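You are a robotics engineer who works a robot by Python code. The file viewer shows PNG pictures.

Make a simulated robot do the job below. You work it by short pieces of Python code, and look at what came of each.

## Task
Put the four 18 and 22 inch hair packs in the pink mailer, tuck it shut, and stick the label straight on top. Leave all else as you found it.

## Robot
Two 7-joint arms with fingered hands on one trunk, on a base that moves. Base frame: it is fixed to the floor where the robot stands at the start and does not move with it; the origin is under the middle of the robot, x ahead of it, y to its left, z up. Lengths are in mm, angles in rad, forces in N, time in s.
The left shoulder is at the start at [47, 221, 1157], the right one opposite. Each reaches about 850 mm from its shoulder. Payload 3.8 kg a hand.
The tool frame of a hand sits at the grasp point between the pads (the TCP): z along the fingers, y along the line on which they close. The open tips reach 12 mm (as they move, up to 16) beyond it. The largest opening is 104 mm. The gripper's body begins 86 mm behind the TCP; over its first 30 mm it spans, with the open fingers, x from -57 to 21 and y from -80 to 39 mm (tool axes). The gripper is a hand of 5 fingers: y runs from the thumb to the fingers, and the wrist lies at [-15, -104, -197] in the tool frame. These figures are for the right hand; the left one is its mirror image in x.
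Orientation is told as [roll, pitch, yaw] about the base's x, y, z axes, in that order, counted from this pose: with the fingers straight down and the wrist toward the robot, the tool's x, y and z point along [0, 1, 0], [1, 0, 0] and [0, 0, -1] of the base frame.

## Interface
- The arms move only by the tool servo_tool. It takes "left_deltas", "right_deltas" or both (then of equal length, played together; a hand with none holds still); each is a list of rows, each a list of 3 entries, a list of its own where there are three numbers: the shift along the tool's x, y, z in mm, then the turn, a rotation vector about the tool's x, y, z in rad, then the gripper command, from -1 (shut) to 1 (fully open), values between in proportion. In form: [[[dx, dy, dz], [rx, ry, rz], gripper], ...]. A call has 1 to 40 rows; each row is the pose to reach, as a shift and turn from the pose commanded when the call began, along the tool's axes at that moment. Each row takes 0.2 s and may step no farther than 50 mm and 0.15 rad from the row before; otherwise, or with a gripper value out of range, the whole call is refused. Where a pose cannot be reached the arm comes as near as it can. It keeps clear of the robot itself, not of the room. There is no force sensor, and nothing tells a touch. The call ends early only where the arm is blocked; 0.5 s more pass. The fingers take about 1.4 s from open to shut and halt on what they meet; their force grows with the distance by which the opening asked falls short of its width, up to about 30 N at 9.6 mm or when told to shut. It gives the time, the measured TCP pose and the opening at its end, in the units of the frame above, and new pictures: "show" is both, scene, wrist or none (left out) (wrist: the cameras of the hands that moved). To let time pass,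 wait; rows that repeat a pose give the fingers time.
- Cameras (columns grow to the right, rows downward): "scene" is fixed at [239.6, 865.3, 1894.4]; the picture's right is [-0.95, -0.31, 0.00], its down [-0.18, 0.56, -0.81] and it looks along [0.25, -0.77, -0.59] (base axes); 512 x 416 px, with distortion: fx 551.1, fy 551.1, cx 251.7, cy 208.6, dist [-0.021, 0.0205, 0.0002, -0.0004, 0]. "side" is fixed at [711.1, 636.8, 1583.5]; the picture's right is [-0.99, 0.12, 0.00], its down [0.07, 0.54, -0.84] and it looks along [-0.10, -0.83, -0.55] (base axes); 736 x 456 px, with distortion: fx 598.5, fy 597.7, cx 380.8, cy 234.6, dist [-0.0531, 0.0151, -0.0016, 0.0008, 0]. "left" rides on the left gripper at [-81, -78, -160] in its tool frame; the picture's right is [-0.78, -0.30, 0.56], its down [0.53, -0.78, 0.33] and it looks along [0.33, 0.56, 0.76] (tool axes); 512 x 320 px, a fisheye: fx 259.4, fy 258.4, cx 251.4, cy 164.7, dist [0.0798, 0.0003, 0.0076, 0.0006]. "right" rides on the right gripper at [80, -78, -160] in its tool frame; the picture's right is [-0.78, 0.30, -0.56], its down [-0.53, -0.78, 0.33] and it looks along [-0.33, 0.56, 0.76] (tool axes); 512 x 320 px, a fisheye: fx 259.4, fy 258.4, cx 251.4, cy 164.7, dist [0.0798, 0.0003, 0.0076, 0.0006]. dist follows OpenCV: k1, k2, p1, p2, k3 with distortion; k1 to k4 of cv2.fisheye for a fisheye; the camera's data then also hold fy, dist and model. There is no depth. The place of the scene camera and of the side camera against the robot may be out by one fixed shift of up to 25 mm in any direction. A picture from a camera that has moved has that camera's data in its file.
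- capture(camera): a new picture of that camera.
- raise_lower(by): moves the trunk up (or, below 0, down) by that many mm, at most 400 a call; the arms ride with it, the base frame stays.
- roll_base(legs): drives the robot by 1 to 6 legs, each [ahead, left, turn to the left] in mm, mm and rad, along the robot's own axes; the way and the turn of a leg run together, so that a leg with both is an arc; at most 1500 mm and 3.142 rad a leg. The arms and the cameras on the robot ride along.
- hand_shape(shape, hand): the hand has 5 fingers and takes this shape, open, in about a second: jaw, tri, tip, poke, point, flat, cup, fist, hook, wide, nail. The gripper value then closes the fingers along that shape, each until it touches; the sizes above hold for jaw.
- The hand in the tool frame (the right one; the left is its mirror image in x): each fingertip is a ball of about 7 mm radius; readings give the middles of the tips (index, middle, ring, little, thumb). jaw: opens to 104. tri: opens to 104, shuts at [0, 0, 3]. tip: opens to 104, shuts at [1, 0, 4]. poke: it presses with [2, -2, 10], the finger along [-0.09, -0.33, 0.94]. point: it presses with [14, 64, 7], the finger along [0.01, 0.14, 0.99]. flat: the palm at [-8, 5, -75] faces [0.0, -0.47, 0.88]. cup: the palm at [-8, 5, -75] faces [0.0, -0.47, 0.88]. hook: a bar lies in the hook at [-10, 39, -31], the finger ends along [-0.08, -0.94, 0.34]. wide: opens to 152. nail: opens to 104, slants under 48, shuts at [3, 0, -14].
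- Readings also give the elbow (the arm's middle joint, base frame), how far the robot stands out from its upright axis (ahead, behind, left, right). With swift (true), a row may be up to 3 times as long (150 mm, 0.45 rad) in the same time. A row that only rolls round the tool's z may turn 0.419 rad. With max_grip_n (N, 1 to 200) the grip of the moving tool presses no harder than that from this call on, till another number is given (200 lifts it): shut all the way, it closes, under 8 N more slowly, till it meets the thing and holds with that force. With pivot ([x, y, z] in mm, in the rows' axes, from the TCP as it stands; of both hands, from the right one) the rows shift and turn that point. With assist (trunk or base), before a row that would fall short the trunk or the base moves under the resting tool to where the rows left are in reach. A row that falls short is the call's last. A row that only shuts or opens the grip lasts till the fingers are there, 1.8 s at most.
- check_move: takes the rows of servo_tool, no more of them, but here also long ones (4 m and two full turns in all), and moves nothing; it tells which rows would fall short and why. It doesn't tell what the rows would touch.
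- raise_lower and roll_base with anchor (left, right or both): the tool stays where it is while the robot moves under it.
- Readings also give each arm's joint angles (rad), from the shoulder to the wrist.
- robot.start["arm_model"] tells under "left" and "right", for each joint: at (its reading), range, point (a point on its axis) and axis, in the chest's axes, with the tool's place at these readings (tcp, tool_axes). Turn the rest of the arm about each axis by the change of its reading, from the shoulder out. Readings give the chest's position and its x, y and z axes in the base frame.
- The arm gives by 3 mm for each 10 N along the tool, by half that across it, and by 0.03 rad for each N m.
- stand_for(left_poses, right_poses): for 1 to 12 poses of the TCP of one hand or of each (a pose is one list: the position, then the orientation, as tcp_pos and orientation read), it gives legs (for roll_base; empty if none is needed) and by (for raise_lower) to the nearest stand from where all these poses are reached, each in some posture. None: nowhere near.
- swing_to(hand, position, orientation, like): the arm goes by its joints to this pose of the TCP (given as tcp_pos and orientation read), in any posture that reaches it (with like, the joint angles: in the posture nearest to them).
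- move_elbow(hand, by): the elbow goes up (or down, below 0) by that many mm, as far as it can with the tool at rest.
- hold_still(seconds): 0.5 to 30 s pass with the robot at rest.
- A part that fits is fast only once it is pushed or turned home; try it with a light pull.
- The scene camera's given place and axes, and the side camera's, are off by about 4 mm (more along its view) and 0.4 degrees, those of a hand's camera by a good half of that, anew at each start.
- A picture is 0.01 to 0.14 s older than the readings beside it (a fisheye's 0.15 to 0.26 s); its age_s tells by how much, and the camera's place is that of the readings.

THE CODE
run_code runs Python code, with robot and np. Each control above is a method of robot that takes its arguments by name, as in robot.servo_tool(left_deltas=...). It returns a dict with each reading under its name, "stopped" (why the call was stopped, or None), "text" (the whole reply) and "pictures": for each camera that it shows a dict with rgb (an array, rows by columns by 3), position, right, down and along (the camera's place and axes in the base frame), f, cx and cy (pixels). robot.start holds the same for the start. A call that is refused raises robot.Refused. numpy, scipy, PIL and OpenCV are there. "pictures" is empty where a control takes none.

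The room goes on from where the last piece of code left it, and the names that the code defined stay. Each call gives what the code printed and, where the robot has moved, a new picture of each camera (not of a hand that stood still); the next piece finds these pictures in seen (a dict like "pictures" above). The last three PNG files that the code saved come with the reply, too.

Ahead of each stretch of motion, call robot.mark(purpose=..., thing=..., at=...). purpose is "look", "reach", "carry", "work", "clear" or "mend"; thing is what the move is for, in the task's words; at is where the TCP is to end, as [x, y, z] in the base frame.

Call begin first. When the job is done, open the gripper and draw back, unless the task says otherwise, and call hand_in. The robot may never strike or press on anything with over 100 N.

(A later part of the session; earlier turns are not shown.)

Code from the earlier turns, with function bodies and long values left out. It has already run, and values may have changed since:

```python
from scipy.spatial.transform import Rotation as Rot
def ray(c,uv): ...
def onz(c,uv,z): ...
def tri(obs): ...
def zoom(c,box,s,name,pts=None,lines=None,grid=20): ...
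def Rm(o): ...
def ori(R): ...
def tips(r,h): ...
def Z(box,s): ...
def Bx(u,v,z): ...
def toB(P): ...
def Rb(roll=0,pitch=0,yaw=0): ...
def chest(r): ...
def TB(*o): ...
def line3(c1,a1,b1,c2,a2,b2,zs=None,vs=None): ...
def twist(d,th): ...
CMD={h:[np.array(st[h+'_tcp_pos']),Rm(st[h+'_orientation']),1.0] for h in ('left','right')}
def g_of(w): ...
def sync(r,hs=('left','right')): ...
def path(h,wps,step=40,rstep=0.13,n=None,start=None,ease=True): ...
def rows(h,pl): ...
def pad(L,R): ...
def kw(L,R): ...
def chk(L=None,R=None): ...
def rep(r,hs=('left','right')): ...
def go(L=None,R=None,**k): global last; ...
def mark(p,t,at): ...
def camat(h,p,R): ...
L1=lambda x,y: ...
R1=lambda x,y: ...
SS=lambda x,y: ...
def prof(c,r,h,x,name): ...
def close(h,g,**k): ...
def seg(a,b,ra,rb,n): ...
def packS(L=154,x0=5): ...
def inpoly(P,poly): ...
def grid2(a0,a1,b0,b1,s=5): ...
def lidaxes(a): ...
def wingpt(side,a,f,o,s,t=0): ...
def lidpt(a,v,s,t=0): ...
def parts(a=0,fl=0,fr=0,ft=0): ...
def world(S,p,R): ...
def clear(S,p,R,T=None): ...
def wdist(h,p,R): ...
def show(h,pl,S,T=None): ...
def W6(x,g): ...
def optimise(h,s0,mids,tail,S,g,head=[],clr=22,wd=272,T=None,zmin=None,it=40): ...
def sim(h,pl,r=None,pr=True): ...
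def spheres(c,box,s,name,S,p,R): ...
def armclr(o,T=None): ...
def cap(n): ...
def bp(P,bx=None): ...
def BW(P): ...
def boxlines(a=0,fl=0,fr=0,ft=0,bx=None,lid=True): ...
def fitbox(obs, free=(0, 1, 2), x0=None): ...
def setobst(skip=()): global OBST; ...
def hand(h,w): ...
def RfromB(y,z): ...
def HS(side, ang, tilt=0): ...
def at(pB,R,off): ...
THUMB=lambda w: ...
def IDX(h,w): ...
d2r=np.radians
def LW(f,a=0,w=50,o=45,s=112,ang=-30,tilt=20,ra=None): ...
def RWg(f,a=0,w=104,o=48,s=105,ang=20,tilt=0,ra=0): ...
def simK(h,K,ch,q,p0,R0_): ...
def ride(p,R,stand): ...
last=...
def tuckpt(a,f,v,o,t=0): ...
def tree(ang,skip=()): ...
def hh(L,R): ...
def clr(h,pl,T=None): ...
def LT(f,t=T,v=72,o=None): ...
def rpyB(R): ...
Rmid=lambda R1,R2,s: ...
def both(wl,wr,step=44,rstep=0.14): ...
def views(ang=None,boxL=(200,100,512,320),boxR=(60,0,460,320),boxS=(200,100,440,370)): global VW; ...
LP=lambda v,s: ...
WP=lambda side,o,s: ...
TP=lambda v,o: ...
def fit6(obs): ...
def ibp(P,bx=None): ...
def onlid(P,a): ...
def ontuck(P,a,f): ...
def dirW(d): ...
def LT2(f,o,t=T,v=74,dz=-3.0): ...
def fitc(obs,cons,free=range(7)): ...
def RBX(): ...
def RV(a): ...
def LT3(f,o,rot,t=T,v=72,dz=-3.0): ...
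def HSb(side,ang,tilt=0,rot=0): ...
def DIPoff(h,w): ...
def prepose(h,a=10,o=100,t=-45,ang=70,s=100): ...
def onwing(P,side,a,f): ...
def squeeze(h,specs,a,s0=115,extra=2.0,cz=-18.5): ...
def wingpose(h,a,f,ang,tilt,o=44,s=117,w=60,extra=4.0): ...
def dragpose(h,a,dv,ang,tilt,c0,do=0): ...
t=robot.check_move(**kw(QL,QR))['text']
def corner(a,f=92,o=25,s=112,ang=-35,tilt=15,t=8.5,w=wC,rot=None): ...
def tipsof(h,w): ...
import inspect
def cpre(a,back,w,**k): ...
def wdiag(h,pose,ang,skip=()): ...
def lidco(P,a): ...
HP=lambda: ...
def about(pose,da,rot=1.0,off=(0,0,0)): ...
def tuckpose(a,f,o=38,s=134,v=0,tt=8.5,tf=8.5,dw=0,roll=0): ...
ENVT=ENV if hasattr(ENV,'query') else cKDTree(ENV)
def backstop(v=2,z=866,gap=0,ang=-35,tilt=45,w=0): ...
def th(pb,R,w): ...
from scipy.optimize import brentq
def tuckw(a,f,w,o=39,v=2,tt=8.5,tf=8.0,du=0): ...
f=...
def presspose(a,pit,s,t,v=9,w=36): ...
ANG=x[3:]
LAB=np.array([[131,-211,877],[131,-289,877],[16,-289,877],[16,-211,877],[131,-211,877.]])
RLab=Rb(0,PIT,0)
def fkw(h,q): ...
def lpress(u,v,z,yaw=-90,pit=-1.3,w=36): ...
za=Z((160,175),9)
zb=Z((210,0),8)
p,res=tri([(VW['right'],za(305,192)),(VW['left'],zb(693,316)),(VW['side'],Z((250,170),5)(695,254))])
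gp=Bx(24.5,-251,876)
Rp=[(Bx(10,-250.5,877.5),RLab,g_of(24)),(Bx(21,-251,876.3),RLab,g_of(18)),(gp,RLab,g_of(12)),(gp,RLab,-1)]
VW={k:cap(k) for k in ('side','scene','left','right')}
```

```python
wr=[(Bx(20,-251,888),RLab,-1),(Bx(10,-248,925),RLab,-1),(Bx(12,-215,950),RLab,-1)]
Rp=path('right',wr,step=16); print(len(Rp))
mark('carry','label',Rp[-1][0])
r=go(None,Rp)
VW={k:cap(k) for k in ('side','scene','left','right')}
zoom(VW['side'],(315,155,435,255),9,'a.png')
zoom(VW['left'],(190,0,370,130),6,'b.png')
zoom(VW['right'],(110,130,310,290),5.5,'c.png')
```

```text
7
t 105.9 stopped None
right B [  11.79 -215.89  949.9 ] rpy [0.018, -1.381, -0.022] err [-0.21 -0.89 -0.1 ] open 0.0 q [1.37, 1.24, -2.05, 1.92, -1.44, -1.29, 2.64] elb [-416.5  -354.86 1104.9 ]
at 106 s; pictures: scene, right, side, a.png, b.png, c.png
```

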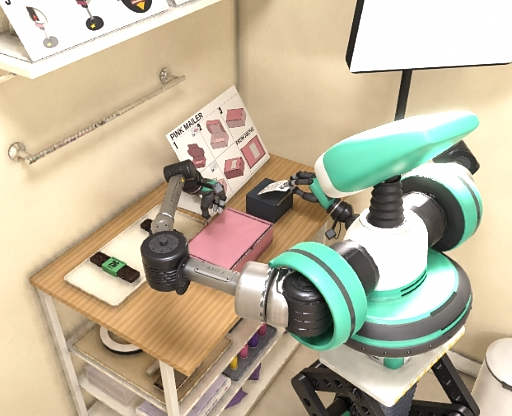

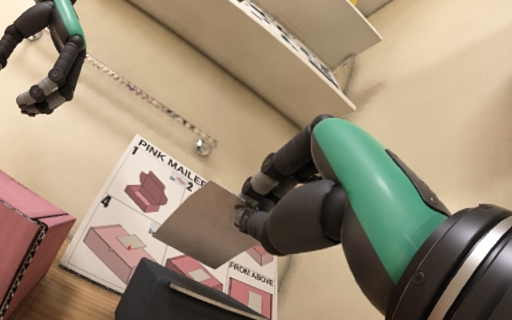

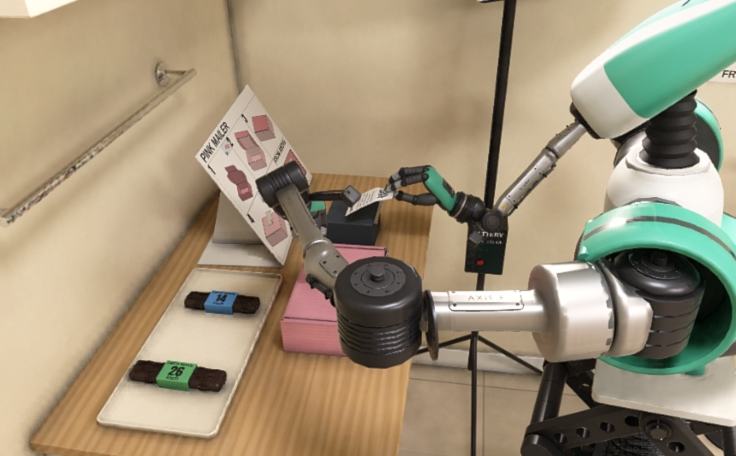

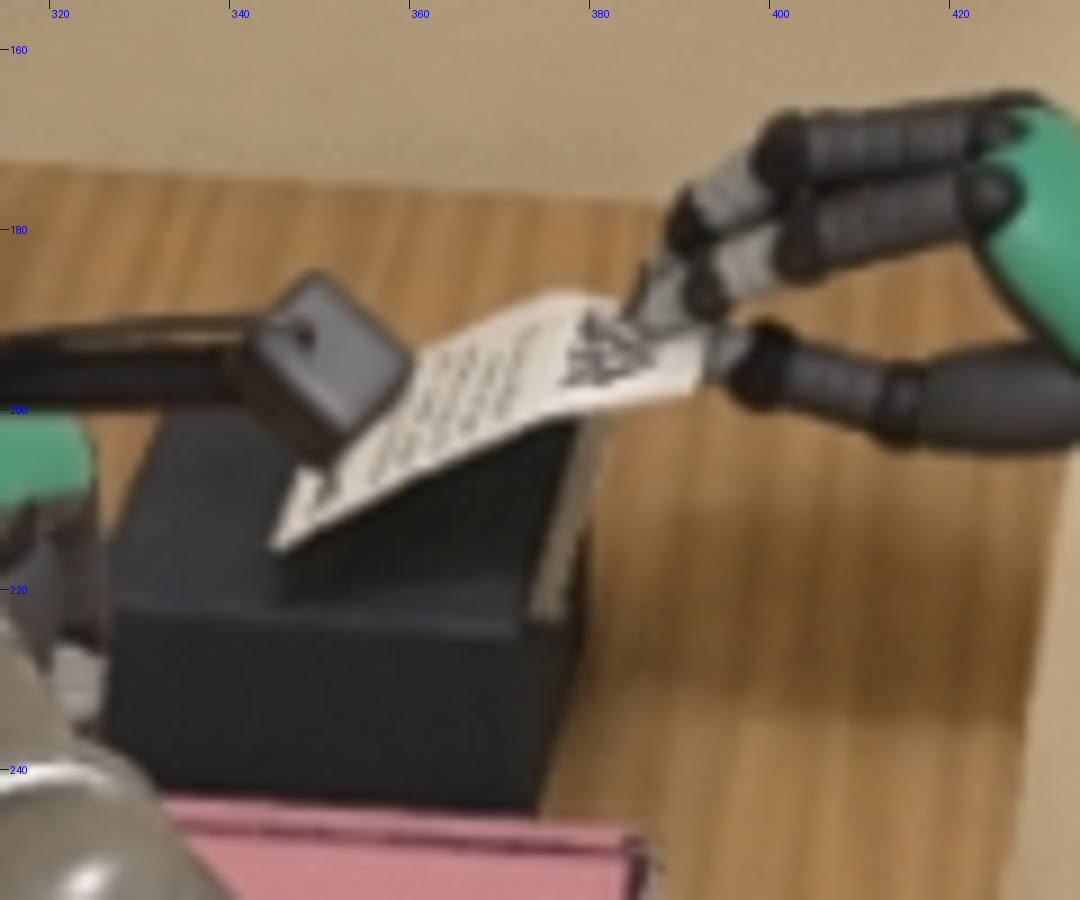

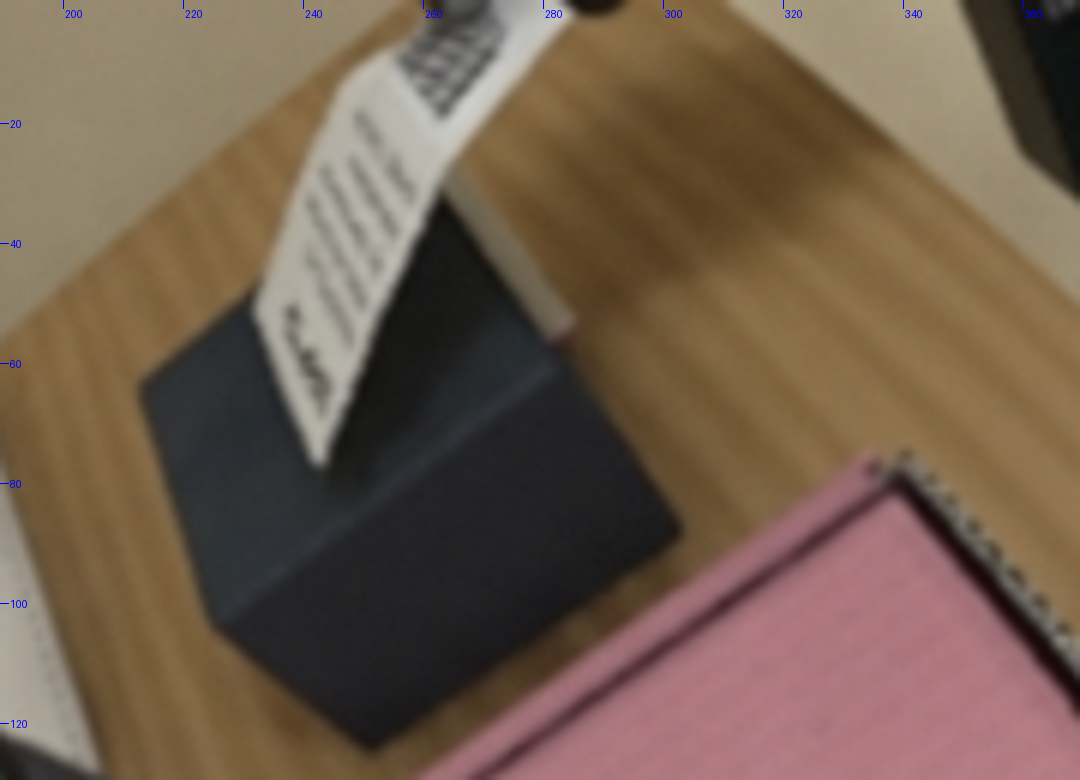

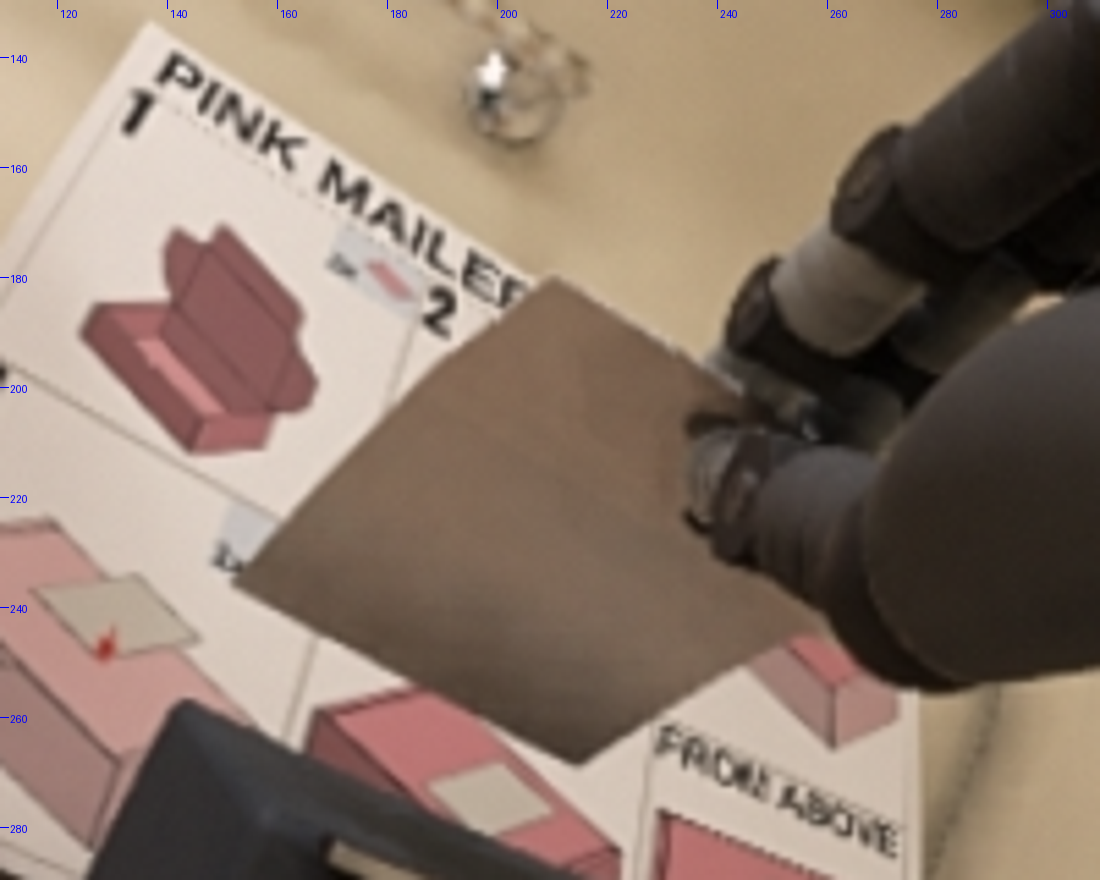

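```python
za=Z((315,155),9); zb=Z((190,0),6); zc2=Z((110,130),5.5)
FL,res=tri([(VW['side'],za(272,551)),(VW['left'],zb(319,472)),(VW['right'],zc2(232,583))]); print('FL',toB(FL),res)
FR,res=tri([(VW['left'],zb(253,308)),(VW['right'],zc2(578,767))]); print('FR',toB(FR),res)
NL,res=tri([(VW['side'],za(696,393)),(VW['right'],zc2(553,277))]); print('NL',toB(NL),res)
ML,res=tri([(VW['side'],za(570,413)),(VW['left'],zb(452,165)),(VW['right'],zc2(425,375))]); print('ML',toB(ML),res)
print(np.linalg.norm(FL-FR),np.linalg.norm(FL-NL),toB(tips(last,'right')).round(1).tolist())
zoom(VW['scene'],(240,160,330,220),11,'a.png',pts=np.array([FL,FR,NL,ML]))
```

```text
FL [ 104.16 -175.5   904.55] [array([ 0.6, -0.3]), array([-0.7,  0.3]), array([-1. ,  0.5])]
FR [ 102.31 -251.48  903.31] [array([0.1, 0.1]), array([ 0.2, -0.1])]
NL [   3.62 -176.52  955.15] [array([ 0.2, -0.2]), array([-0.7,  0.4])]
ML [  36.7  -176.62  944.53] [array([-1.5,  0.8]), array([ 1.6, -1.7]), array([ 1.9, -0.5])]
76.01739277902004 112.55970446115764 [[17.4, -210.5, 952.9], [16.6, -226.4, 953.3], [10.3, -243.5, 948.4], [-0.1, -257.7, 953.6], [13.1, -215.7, 943.8]]
at 106 s; pictures: a.png
```

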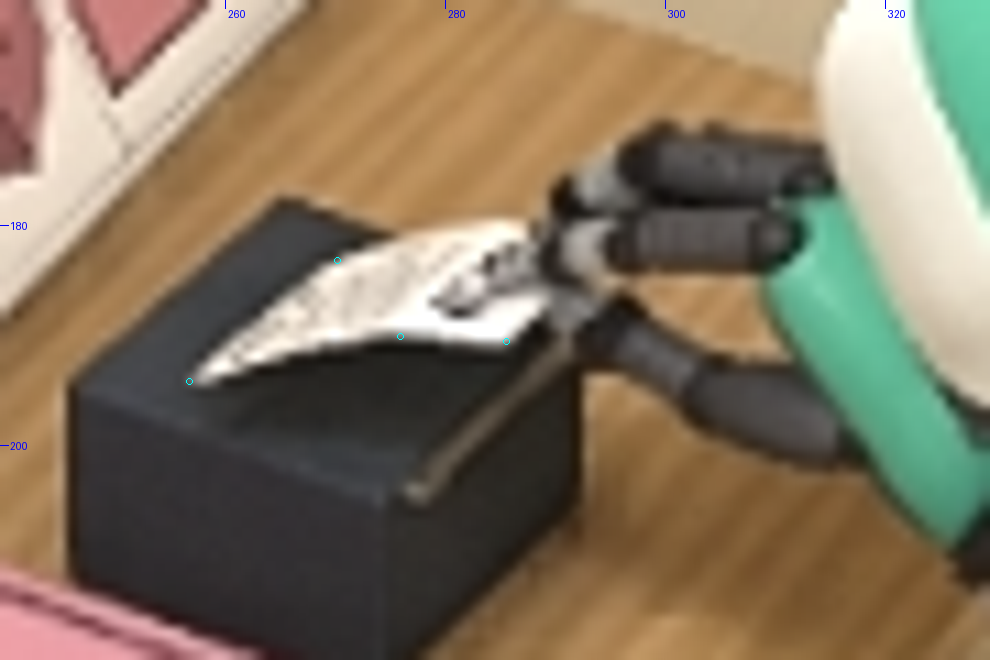

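```python
RL2=Rot.from_euler('z',d2r(2.2)).as_matrix()@RLab
tgt=BW(bp(np.array([44,-19,936.])))
Rp=path('right',[(BW(bp(np.array([36,-110,950.]))),Rmid(RLab,RL2,0.6),-1),(tgt,RL2,-1)],step=30)
print(len(Rp),hh([tuple(CMD['left'])],Rp).round(0),clr('right',Rp).round(0))
mark('carry','label',tgt)
r=go(None,Rp)
VW={k:cap(k) for k in ('side','scene','left','right')}
TL=lambda u0=21,v0=-17,z=877:BW(bp(np.array([[u0,v0-38,z],[u0+115,v0-38,z],[u0+115,v0+38,z],[u0,v0+38,z],[u0,v0-38,z]])))
zoom(VW['scene'],(180,180,300,280),9,'a.png',lines=[TL()]+boxlines(*ANG,lid=False))
zoom(VW['left'],(220,50,500,320),4,'b.png',lines=[TL()]+boxlines(*ANG,lid=False))
zoom(VW['right'],(60,100,340,320),4,'c.png',lines=[TL()]+boxlines(*ANG,lid=False))
```

```text
9 [193. 166. 140. 116.  92.  72.  57.  51.  50.] [95. 72. 53. 41. 39. 37. 33. 27. 24.]
t 108.2 stopped None
right B [ 44.55  -3.63 938.  ] rpy [0.022, -1.385, 0.016] err [-1.32 -0.81  2.  ] open 0.0 q [1.26, 0.69, -1.99, 1.91, -1.22, -1.48, 2.19] elb [-288.96 -282.3  1039.6 ]
at 108 s; pictures: scene, right, side, a.png, b.png, c.png
```

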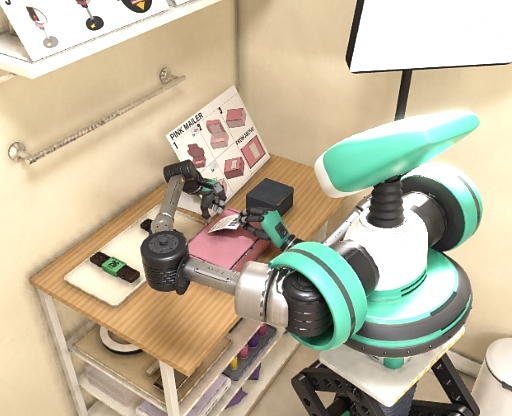

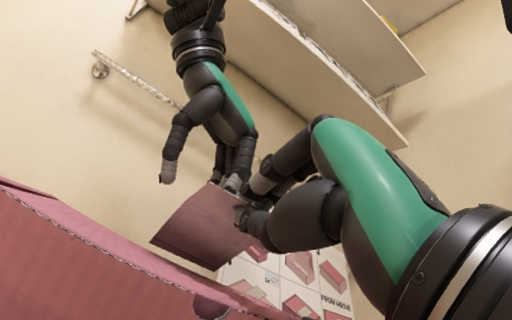

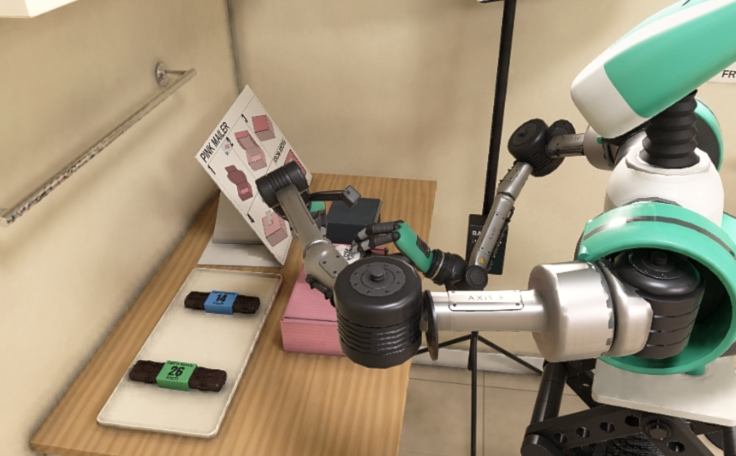

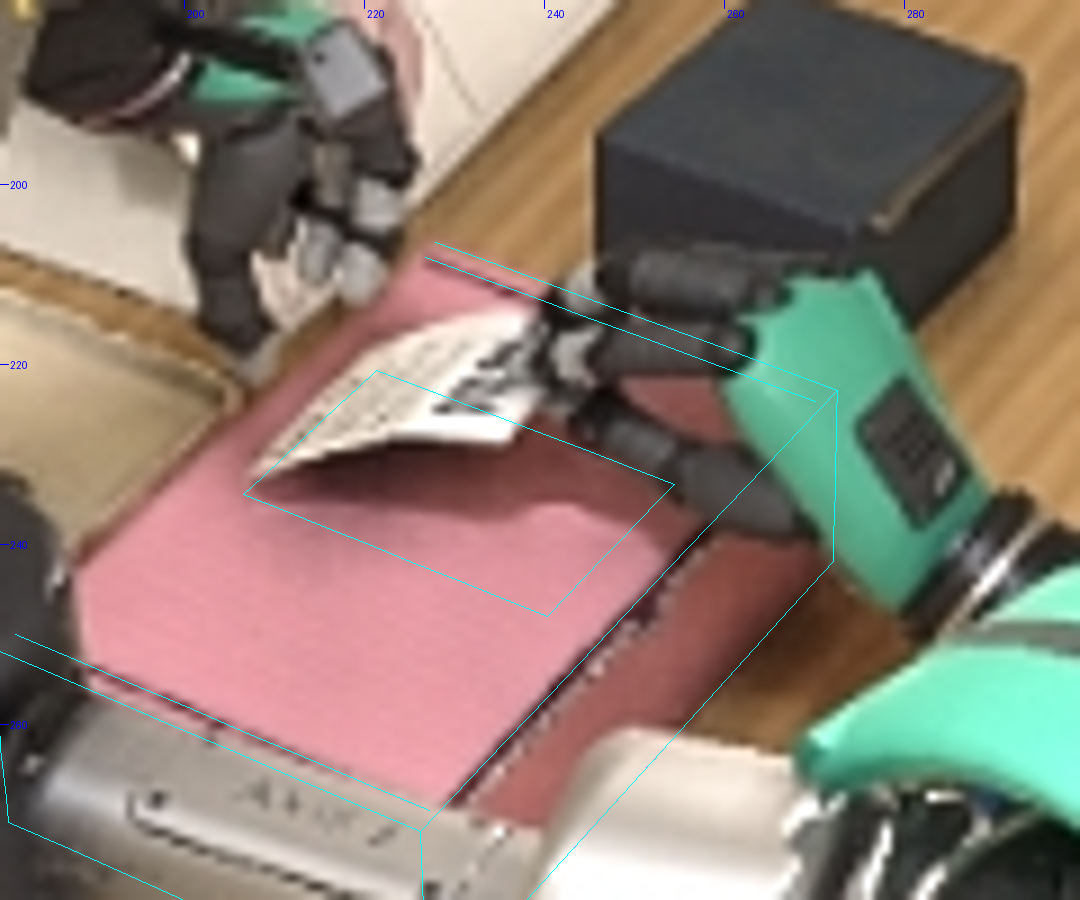

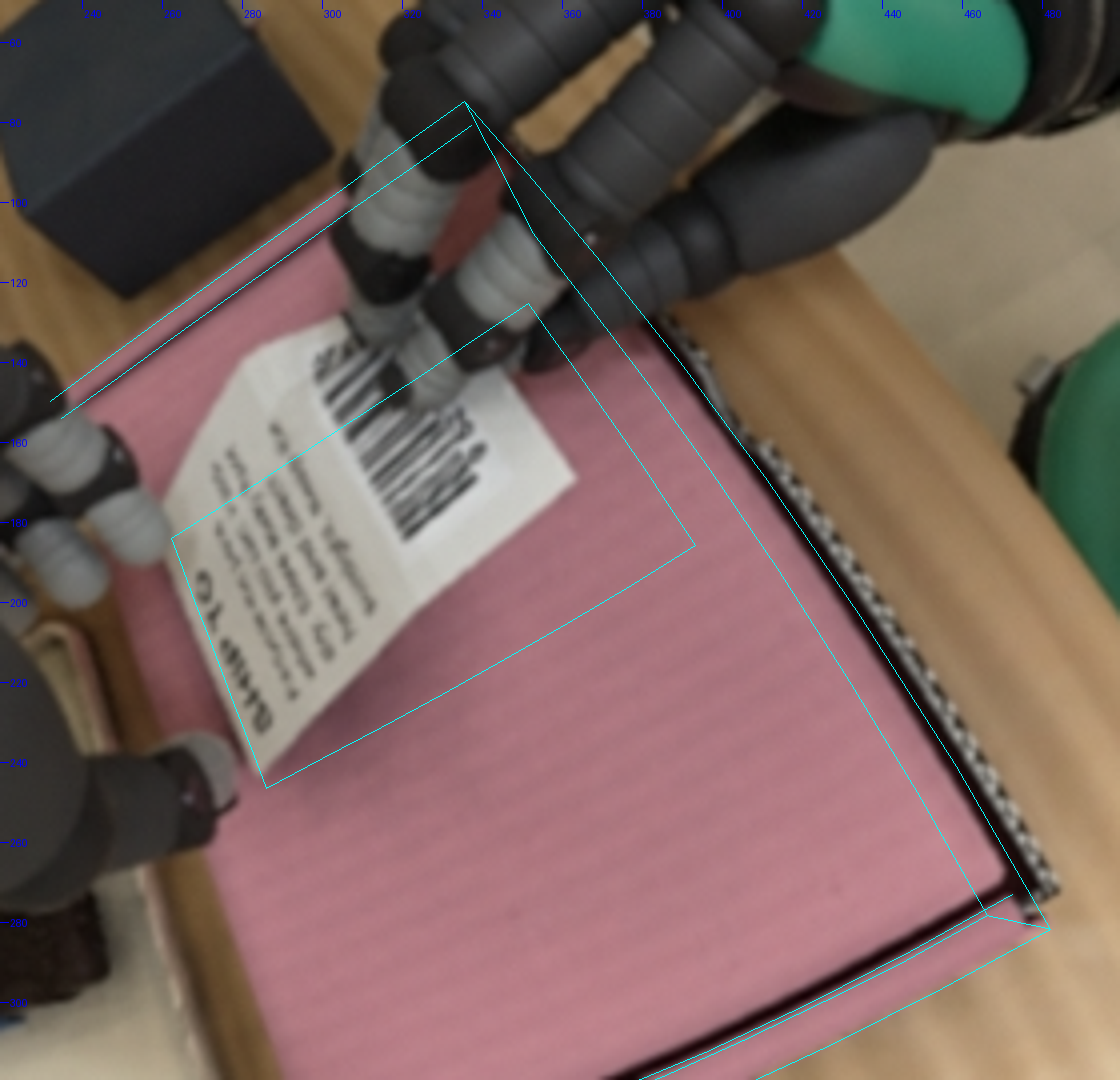

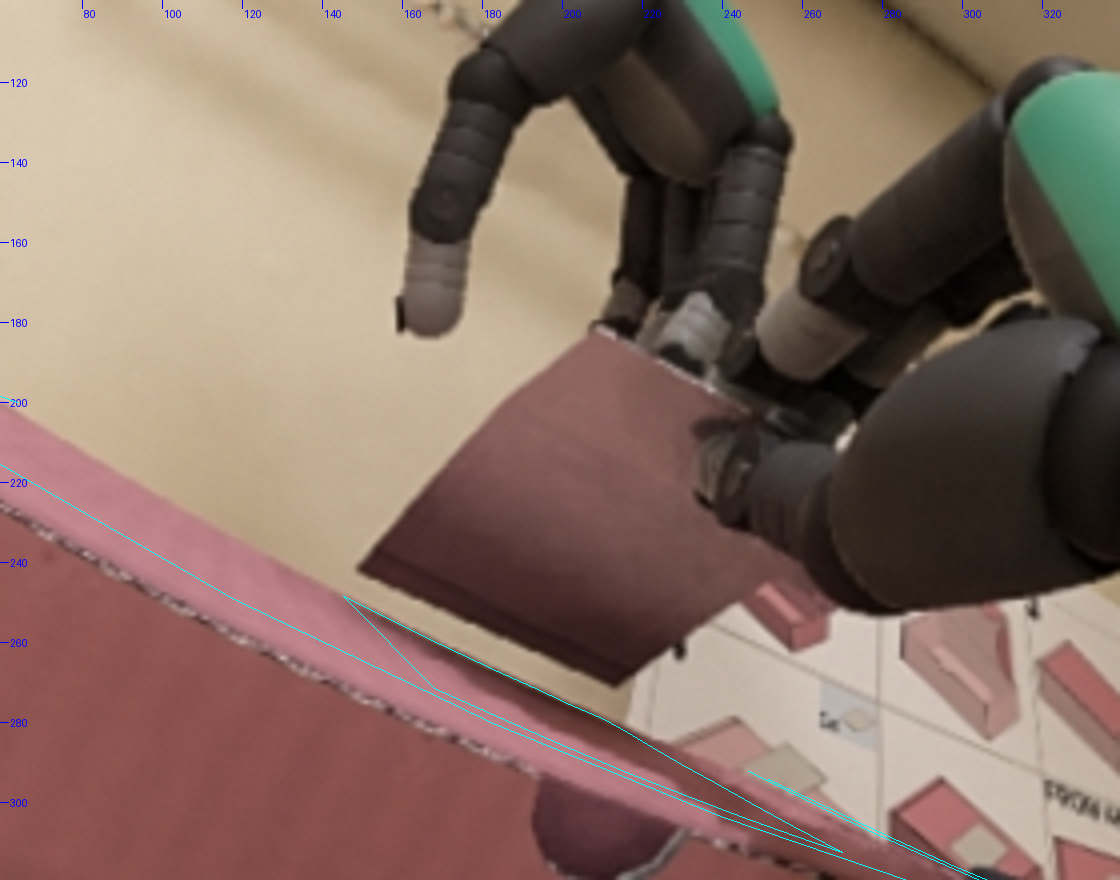

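```python
za=Z((180,180),9); zb=Z((220,50),4); zc2=Z((60,100),4)
FL,res=tri([(VW['scene'],za(243,483)),(VW['left'],zb(255,778)),(VW['right'],zc2(355,570))]); print('FL',ibp(toB(FL)),res)
NL,res=tri([(VW['scene'],za(508,443)),(VW['left'],zb(578,480)),(VW['right'],zc2(597,326))]); print('NL',ibp(toB(NL)),res)
ML,res=tri([(VW['left'],zb(412,612)),(VW['right'],zc2(503,402))]); print('ML',ibp(toB(ML)),res)
d=ray(VW['right'],zc2(618,688)); c0=VW['right']['position']
t=brentq(lambda t:np.linalg.norm(c0+t*d-FL)-76,290,400); print('FR',ibp(toB(c0+t*d)))
cL=VW['left']; f=lambda x,y,z=876.5:ibp(toB(onz(cL,zb(x,y),z))).round(1)
print('far edge',f(255,778,FL[2]),f(170,568,FL[2]))
print('left gap',f(1000,885),f(800,985),f(625,1077)); print('right gap',f(340,212),f(200,312),f(100,385))
print('front wall',f(1050,880),f(900,640),f(770,455),f(665,320)); print('lid front',f(1003,868),f(870,650),f(740,455)); print('back',f(120,590),f(150,690),f(215,870),f(290,1070))
```

```text
FL [135.1   21.1  883.51] [array([ 0.2, -0.4]), array([0.6, 1.7]), array([0.4, 0.7])]
NL [ 35.22  19.99 939.72] [array([-0.2, -0.2]), array([1.2, 0.4]), array([0.5, 0.7])]
ML [ 74.22  20.17 928.08] [array([0.2, 0.7]), array([0.7, 0.1])]
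Traceback (most recent call last):
  File "code97", line 6, in <module>
    t=brentq(lambda t:np.linalg.norm(c0+t*d-FL)-76,290,400); print('FR',ibp(toB(c0+t*d)))
ValueError: f(a) and f(b) must have different signs
at 108 s; pictures: none, as the robot has not moved
```

```python
ts=np.arange(200,420,0.5); P=c0+ts[:,None]*d; e=np.linalg.norm(P-FL,axis=1); i=e.argmin(); print('FR closest',e[i],ibp(toB(P[i])))
cL=VW['left']; f=lambda x,y,z=876.5:ibp(toB(onz(cL,zb(x,y),z))).round(1)
print('far edge',f(255,778,FL[2]),f(205,660,FL[2]),f(170,568,FL[2]))
print('left gap',f(1000,885),f(800,985),f(625,1077)); print('right gap',f(340,212),f(200,312),f(100,385))
print('front wall',f(1050,880),f(900,640),f(770,455),f(665,320)); print('lid front',f(1003,868),f(870,650),f(740,455)); print('back',f(120,590),f(150,690),f(215,870),f(290,1070))
print(ibp(toB(np.array(last['right_tcp_pos']))),ibp(toB(CMD['right'][0])),ibp(toB(tips(last,'right'))).round(1).tolist())
S=hand('right',0); zoom(VW['scene'],(225,195,300,255),14,'a.png',pts=BW(world(S[32:40],np.array(last['right_tcp_pos']),Rm(last['right_orientation']))))
```

```text
FR closest 69.16401076277299 [107.33 -42.17 886.63]
far edge [135.   19.3 883.5] [136.4 -14.6 883.5] [136.6 -43.3 883.5]
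left gap [  3.9 111.8 876.5] [ 46.4 110.6 876.5] [ 85.5 112.8 876.5]
right gap [  48.5 -117.9  876.5] [ 100.3 -118.   876.5] [ 140.1 -117.8  876.5]
front wall [ -4.7 115.8 876.5] [ -4.3  61.1 876.5] [ -4.   12.4 876.5] [ -3.6 -30.  876.5]
lid front [  1.9 109.4 876.5] [  2.   59.6 876.5] [  1.4   8.6 876.5]
back [156.6 -50.1 876.5] [157.8 -18.3 876.5] [156.9  33.8 876.5] [155.7  85.4 876.5]
[ 42.65 -19.77 938.  ] [ 44. -19. 936.] [[47.1, -12.7, 941.6], [47.4, -31.2, 942.0], [41.4, -47.4, 936.5], [31.2, -61.8, 941.7], [44.6, -18.9, 932.3]]
at 108 s; pictures: a.png
```

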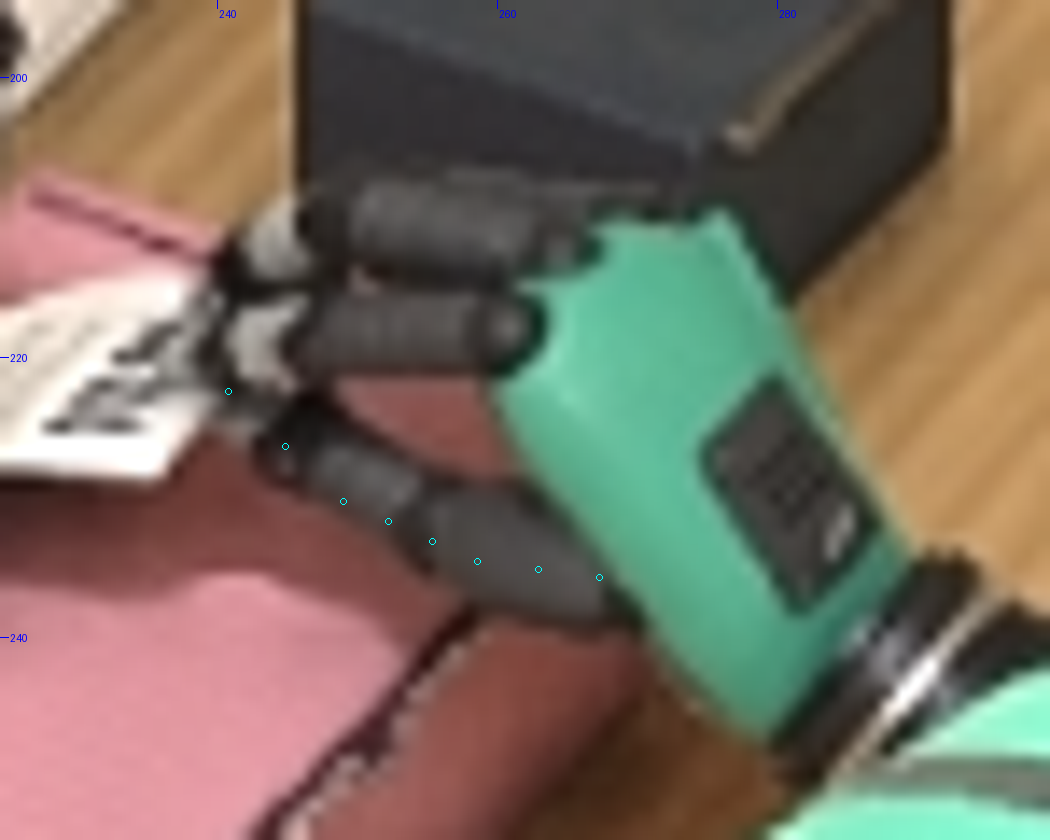

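```python
def Rl(pit): return Rot.from_euler('z',d2r(1.8)).as_matrix()@Rb(0,d2r(pit),0)
Rp=[(BW(bp(np.array([u,v,z]))),Rl(p),-1) for u,v,z,p in [(44,-20.5,932,-79),(43,-21,926,-78.5),(39.5,-21,918,-77.5),(36.5,-21,910,-76),(35,-21,904,-75)]]
L=path('left',[lpress(120,-17,903)],n=5)
print(clr('right',Rp).round(0),hh(L,Rp).round(0))
mark('carry','label',Rp[-1][0])
r=go(L,Rp)
VW={k:cap(k) for k in ('side','scene','left','right')}
zoom(VW['scene'],(180,180,300,280),9,'a.png',lines=[TL(21,-19.5)])
zoom(VW['left'],(220,50,500,320),4,'b.png',lines=[TL(21,-19.5)]+boxlines(*ANG,lid=False))
zoom(VW['right'],(60,100,340,320),4,'c.png',lines=[TL(21,-19.5)])
```

```text
[20. 15.  8.  2. -3.] [50. 50. 53. 56. 58.]
t 109.6 stopped None
left B [117.72   0.7  906.7 ] rpy [0.001, -0.022, -1.539] err [-1.55 -0.89  0.2 ] open 33.0 q [1.6, 0.41, -1.57, 1.23, -1.28, 0.92, 2.53] elb [ -59.16  380.83 1128.3 ]
right B [ 36.7  -6.  904.9] rpy [0.003, -1.312, 0.027] err [-0.25 -0.89  0.9 ] open 0.0 q [1.21, 0.7, -2.0, 1.9, -1.2, -1.46, 2.19] elb [-294.16 -281.13 1033.8 ]
at 110 s; pictures: scene, right, left, side, a.png, b.png, c.png
```

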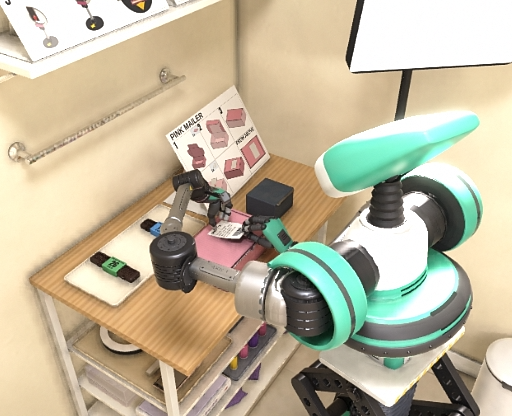

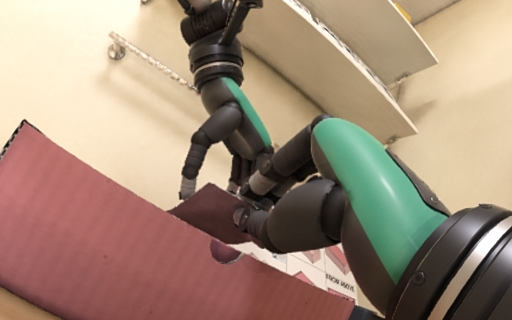

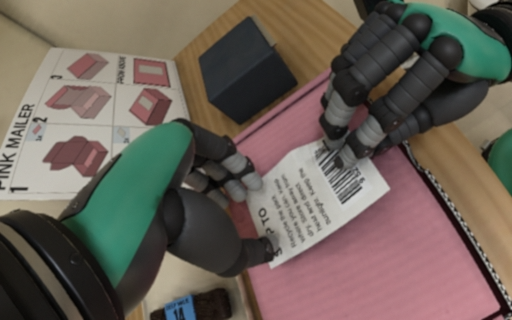

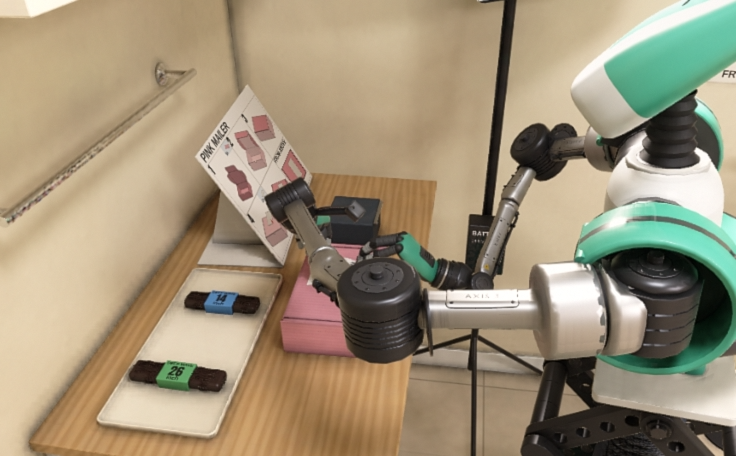

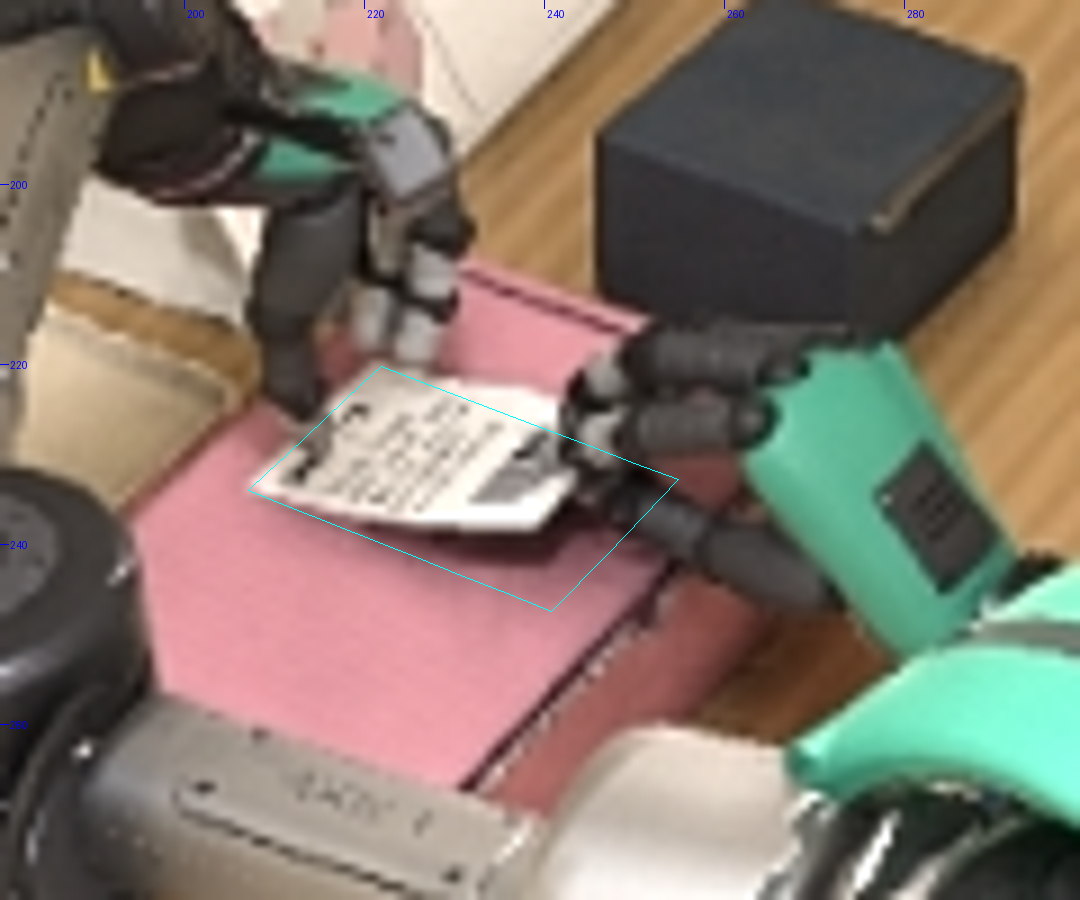

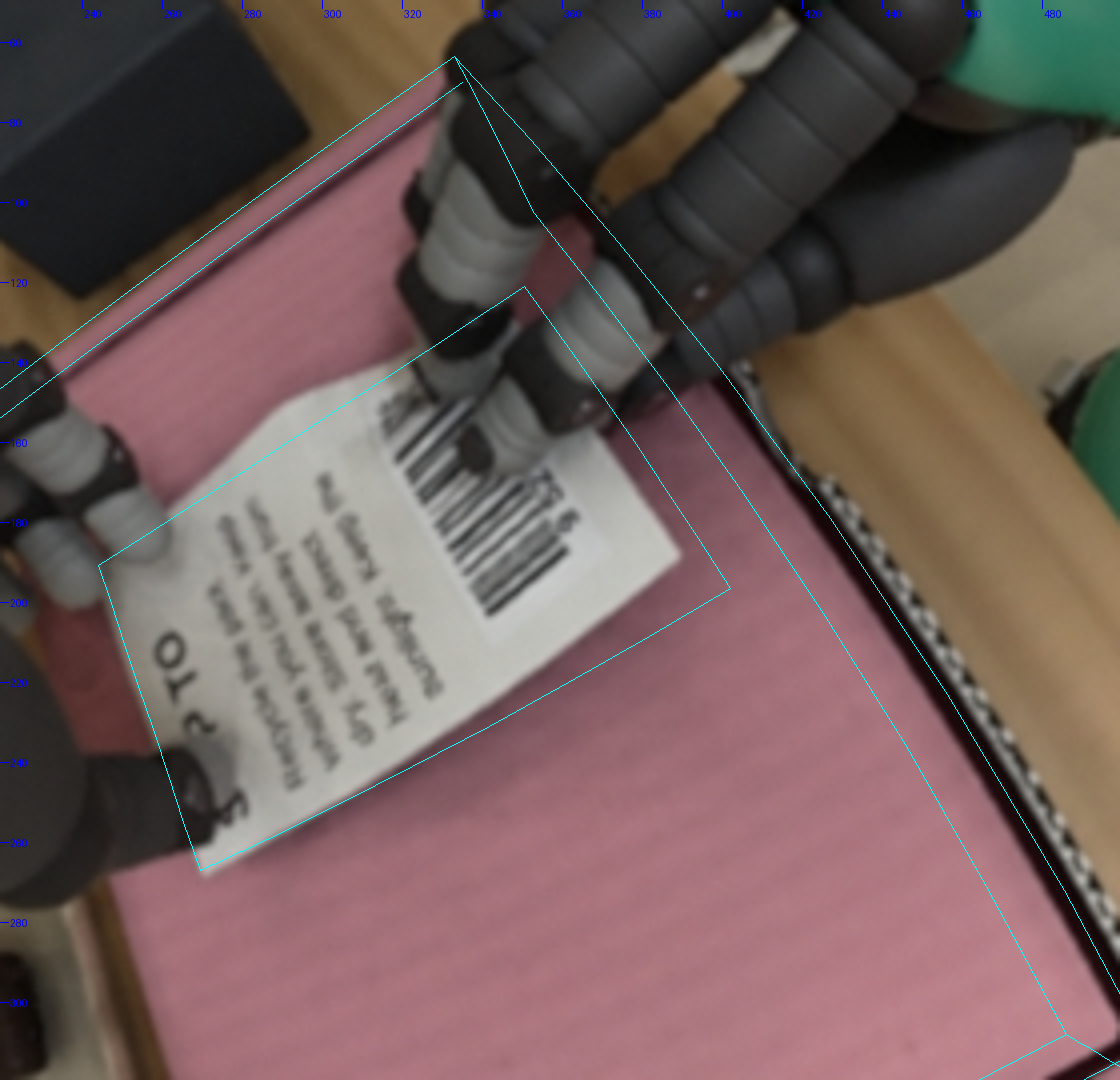

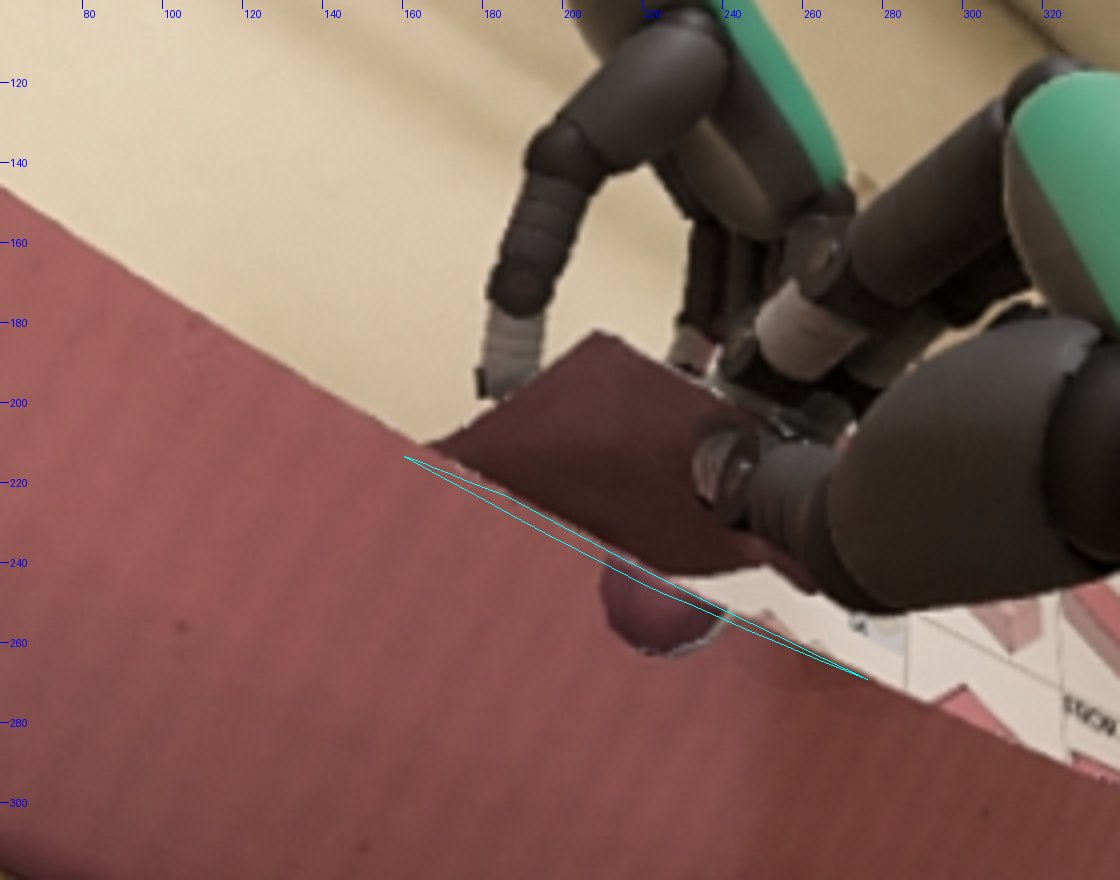

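```python
pR,RR,gR=CMD['right']
L=[lpress(119,-19,891),lpress(119,-19.5,883.5),lpress(119,-19.5,880.5)]
stop=(BW(bp(np.array([-23,-30,857.]))),Rl(-62),g_of(14))
r3=(pR+dirW(np.array([0,0,3.])),RR,g_of(14)); r4=(pR+dirW(np.array([-3,0,5.])),RR,g_of(14))
Rp=[(pR,RR,gR)]*3+[r3,r4]+path('right',[(BW(bp(np.array([5,-22,907.]))),Rl(-73),g_of(14)),(BW(bp(np.array([-29,-26,893.]))),Rl(-68),g_of(14)),(BW(bp(np.array([-28,-30,862.]))),Rl(-62),g_of(14)),stop],step=20,start=r4)
print(len(Rp),clr('right',Rp).round(0),clr('right',Rp,ENVT).round(0),hh(L,Rp).round(0))
print(ibp(world(tipsof('right',14),stop[0],stop[1])).round(1).tolist())
o=sim('right',Rp[-3:]); wipe=[lpress(u,-19.5,880.5) for u in (100,75,50,33)]; print(hh(wipe,[stop]).round(0))
chk(L+[L[-1]]*(len(Rp)-3)+wipe,Rp)
```

```text
12 [-3. -3. -3. -4. -2.  1.  7. 11. 23. 16. 11.  6.] [51. 51. 51. 53. 56. 62. 69. 66. 60. 46. 31. 25.] [ 58.  58.  58.  56.  58.  67.  84. 100. 115. 116. 115. 110.]
[[-13.0, -24.0, 867.2], [-13.0, -41.0, 867.2], [-15.8, -57.5, 869.8], [-26.7, -72.5, 876.7], [-27.1, -30.0, 843.0]]
[1.19, 0.84, -2.07, 2.12, -1.15, -1.44, 2.09] 0 elb [-330.97 -306.72 1039.35] wr [-249.18  -36.51  869.87]
[1.18, 0.84, -2.07, 2.1, -1.12, -1.42, 2.1] 0 elb [-330.59 -305.33 1036.97] wr [-248.47  -38.14  862.95]
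[1.17, 0.82, -2.07, 2.07, -1.11, -1.42, 2.12] 0 elb [-327.56 -302.5  1034.64] wr [-243.44  -37.97  857.52]
[91. 67. 42. 26.]
every row is in reach
left fingertips at the last pose, as now bent (base frame): [[615.0, -289.0, 882.0], [631.0, -293.0, 882.0], [647.0, -296.0, 886.0], [662.0, -302.0, 898.0], [633.0, -242.0, 882.0]]
right fingertips at the last pose, as now bent (base frame): [[580.0, -259.0, 860.0], [576.0, -276.0, 861.0], [565.0, -289.0, 858.0], [554.0, -302.0, 866.0], [573.0, -264.0, 852.0]]
at 110 s; pictures: scene, side
```

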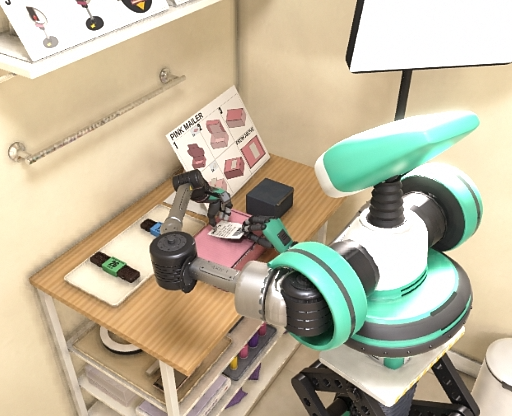

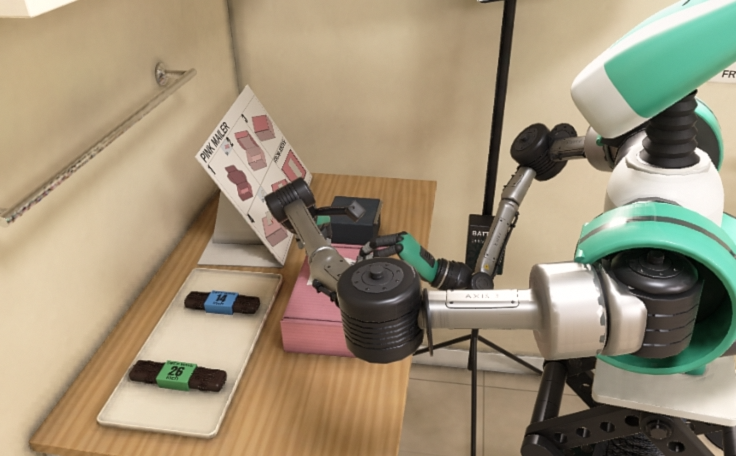

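```python
mark('work','label',L[-1][0])
r=go(L,None)
print(ibp(toB(tips(last,'left'))).round(1).tolist())
VW={k:cap(k) for k in ('side','scene','left','right')}
zoom(VW['left'],(180,50,460,320),4,'b.png',lines=[TL(21,-19.5)]+boxlines(*ANG,lid=False))
```

```text
t 110.7 stopped None
left B [115.52  -3.74 888.6 ] rpy [0.003, -0.022, -1.539] err [-2.84 -2.8   4.6 ] open 34.6 q [1.57, 0.39, -1.58, 1.2, -1.29, 0.9, 2.52] elb [ -55.41  375.12 1119.8 ]
[[107.0, -47.8, 884.4], [124.9, -47.6, 885.4], [140.8, -47.0, 888.8], [156.8, -49.6, 901.0], [113.2, 3.6, 885.1]]
at 111 s; pictures: scene, left, side, b.png
```

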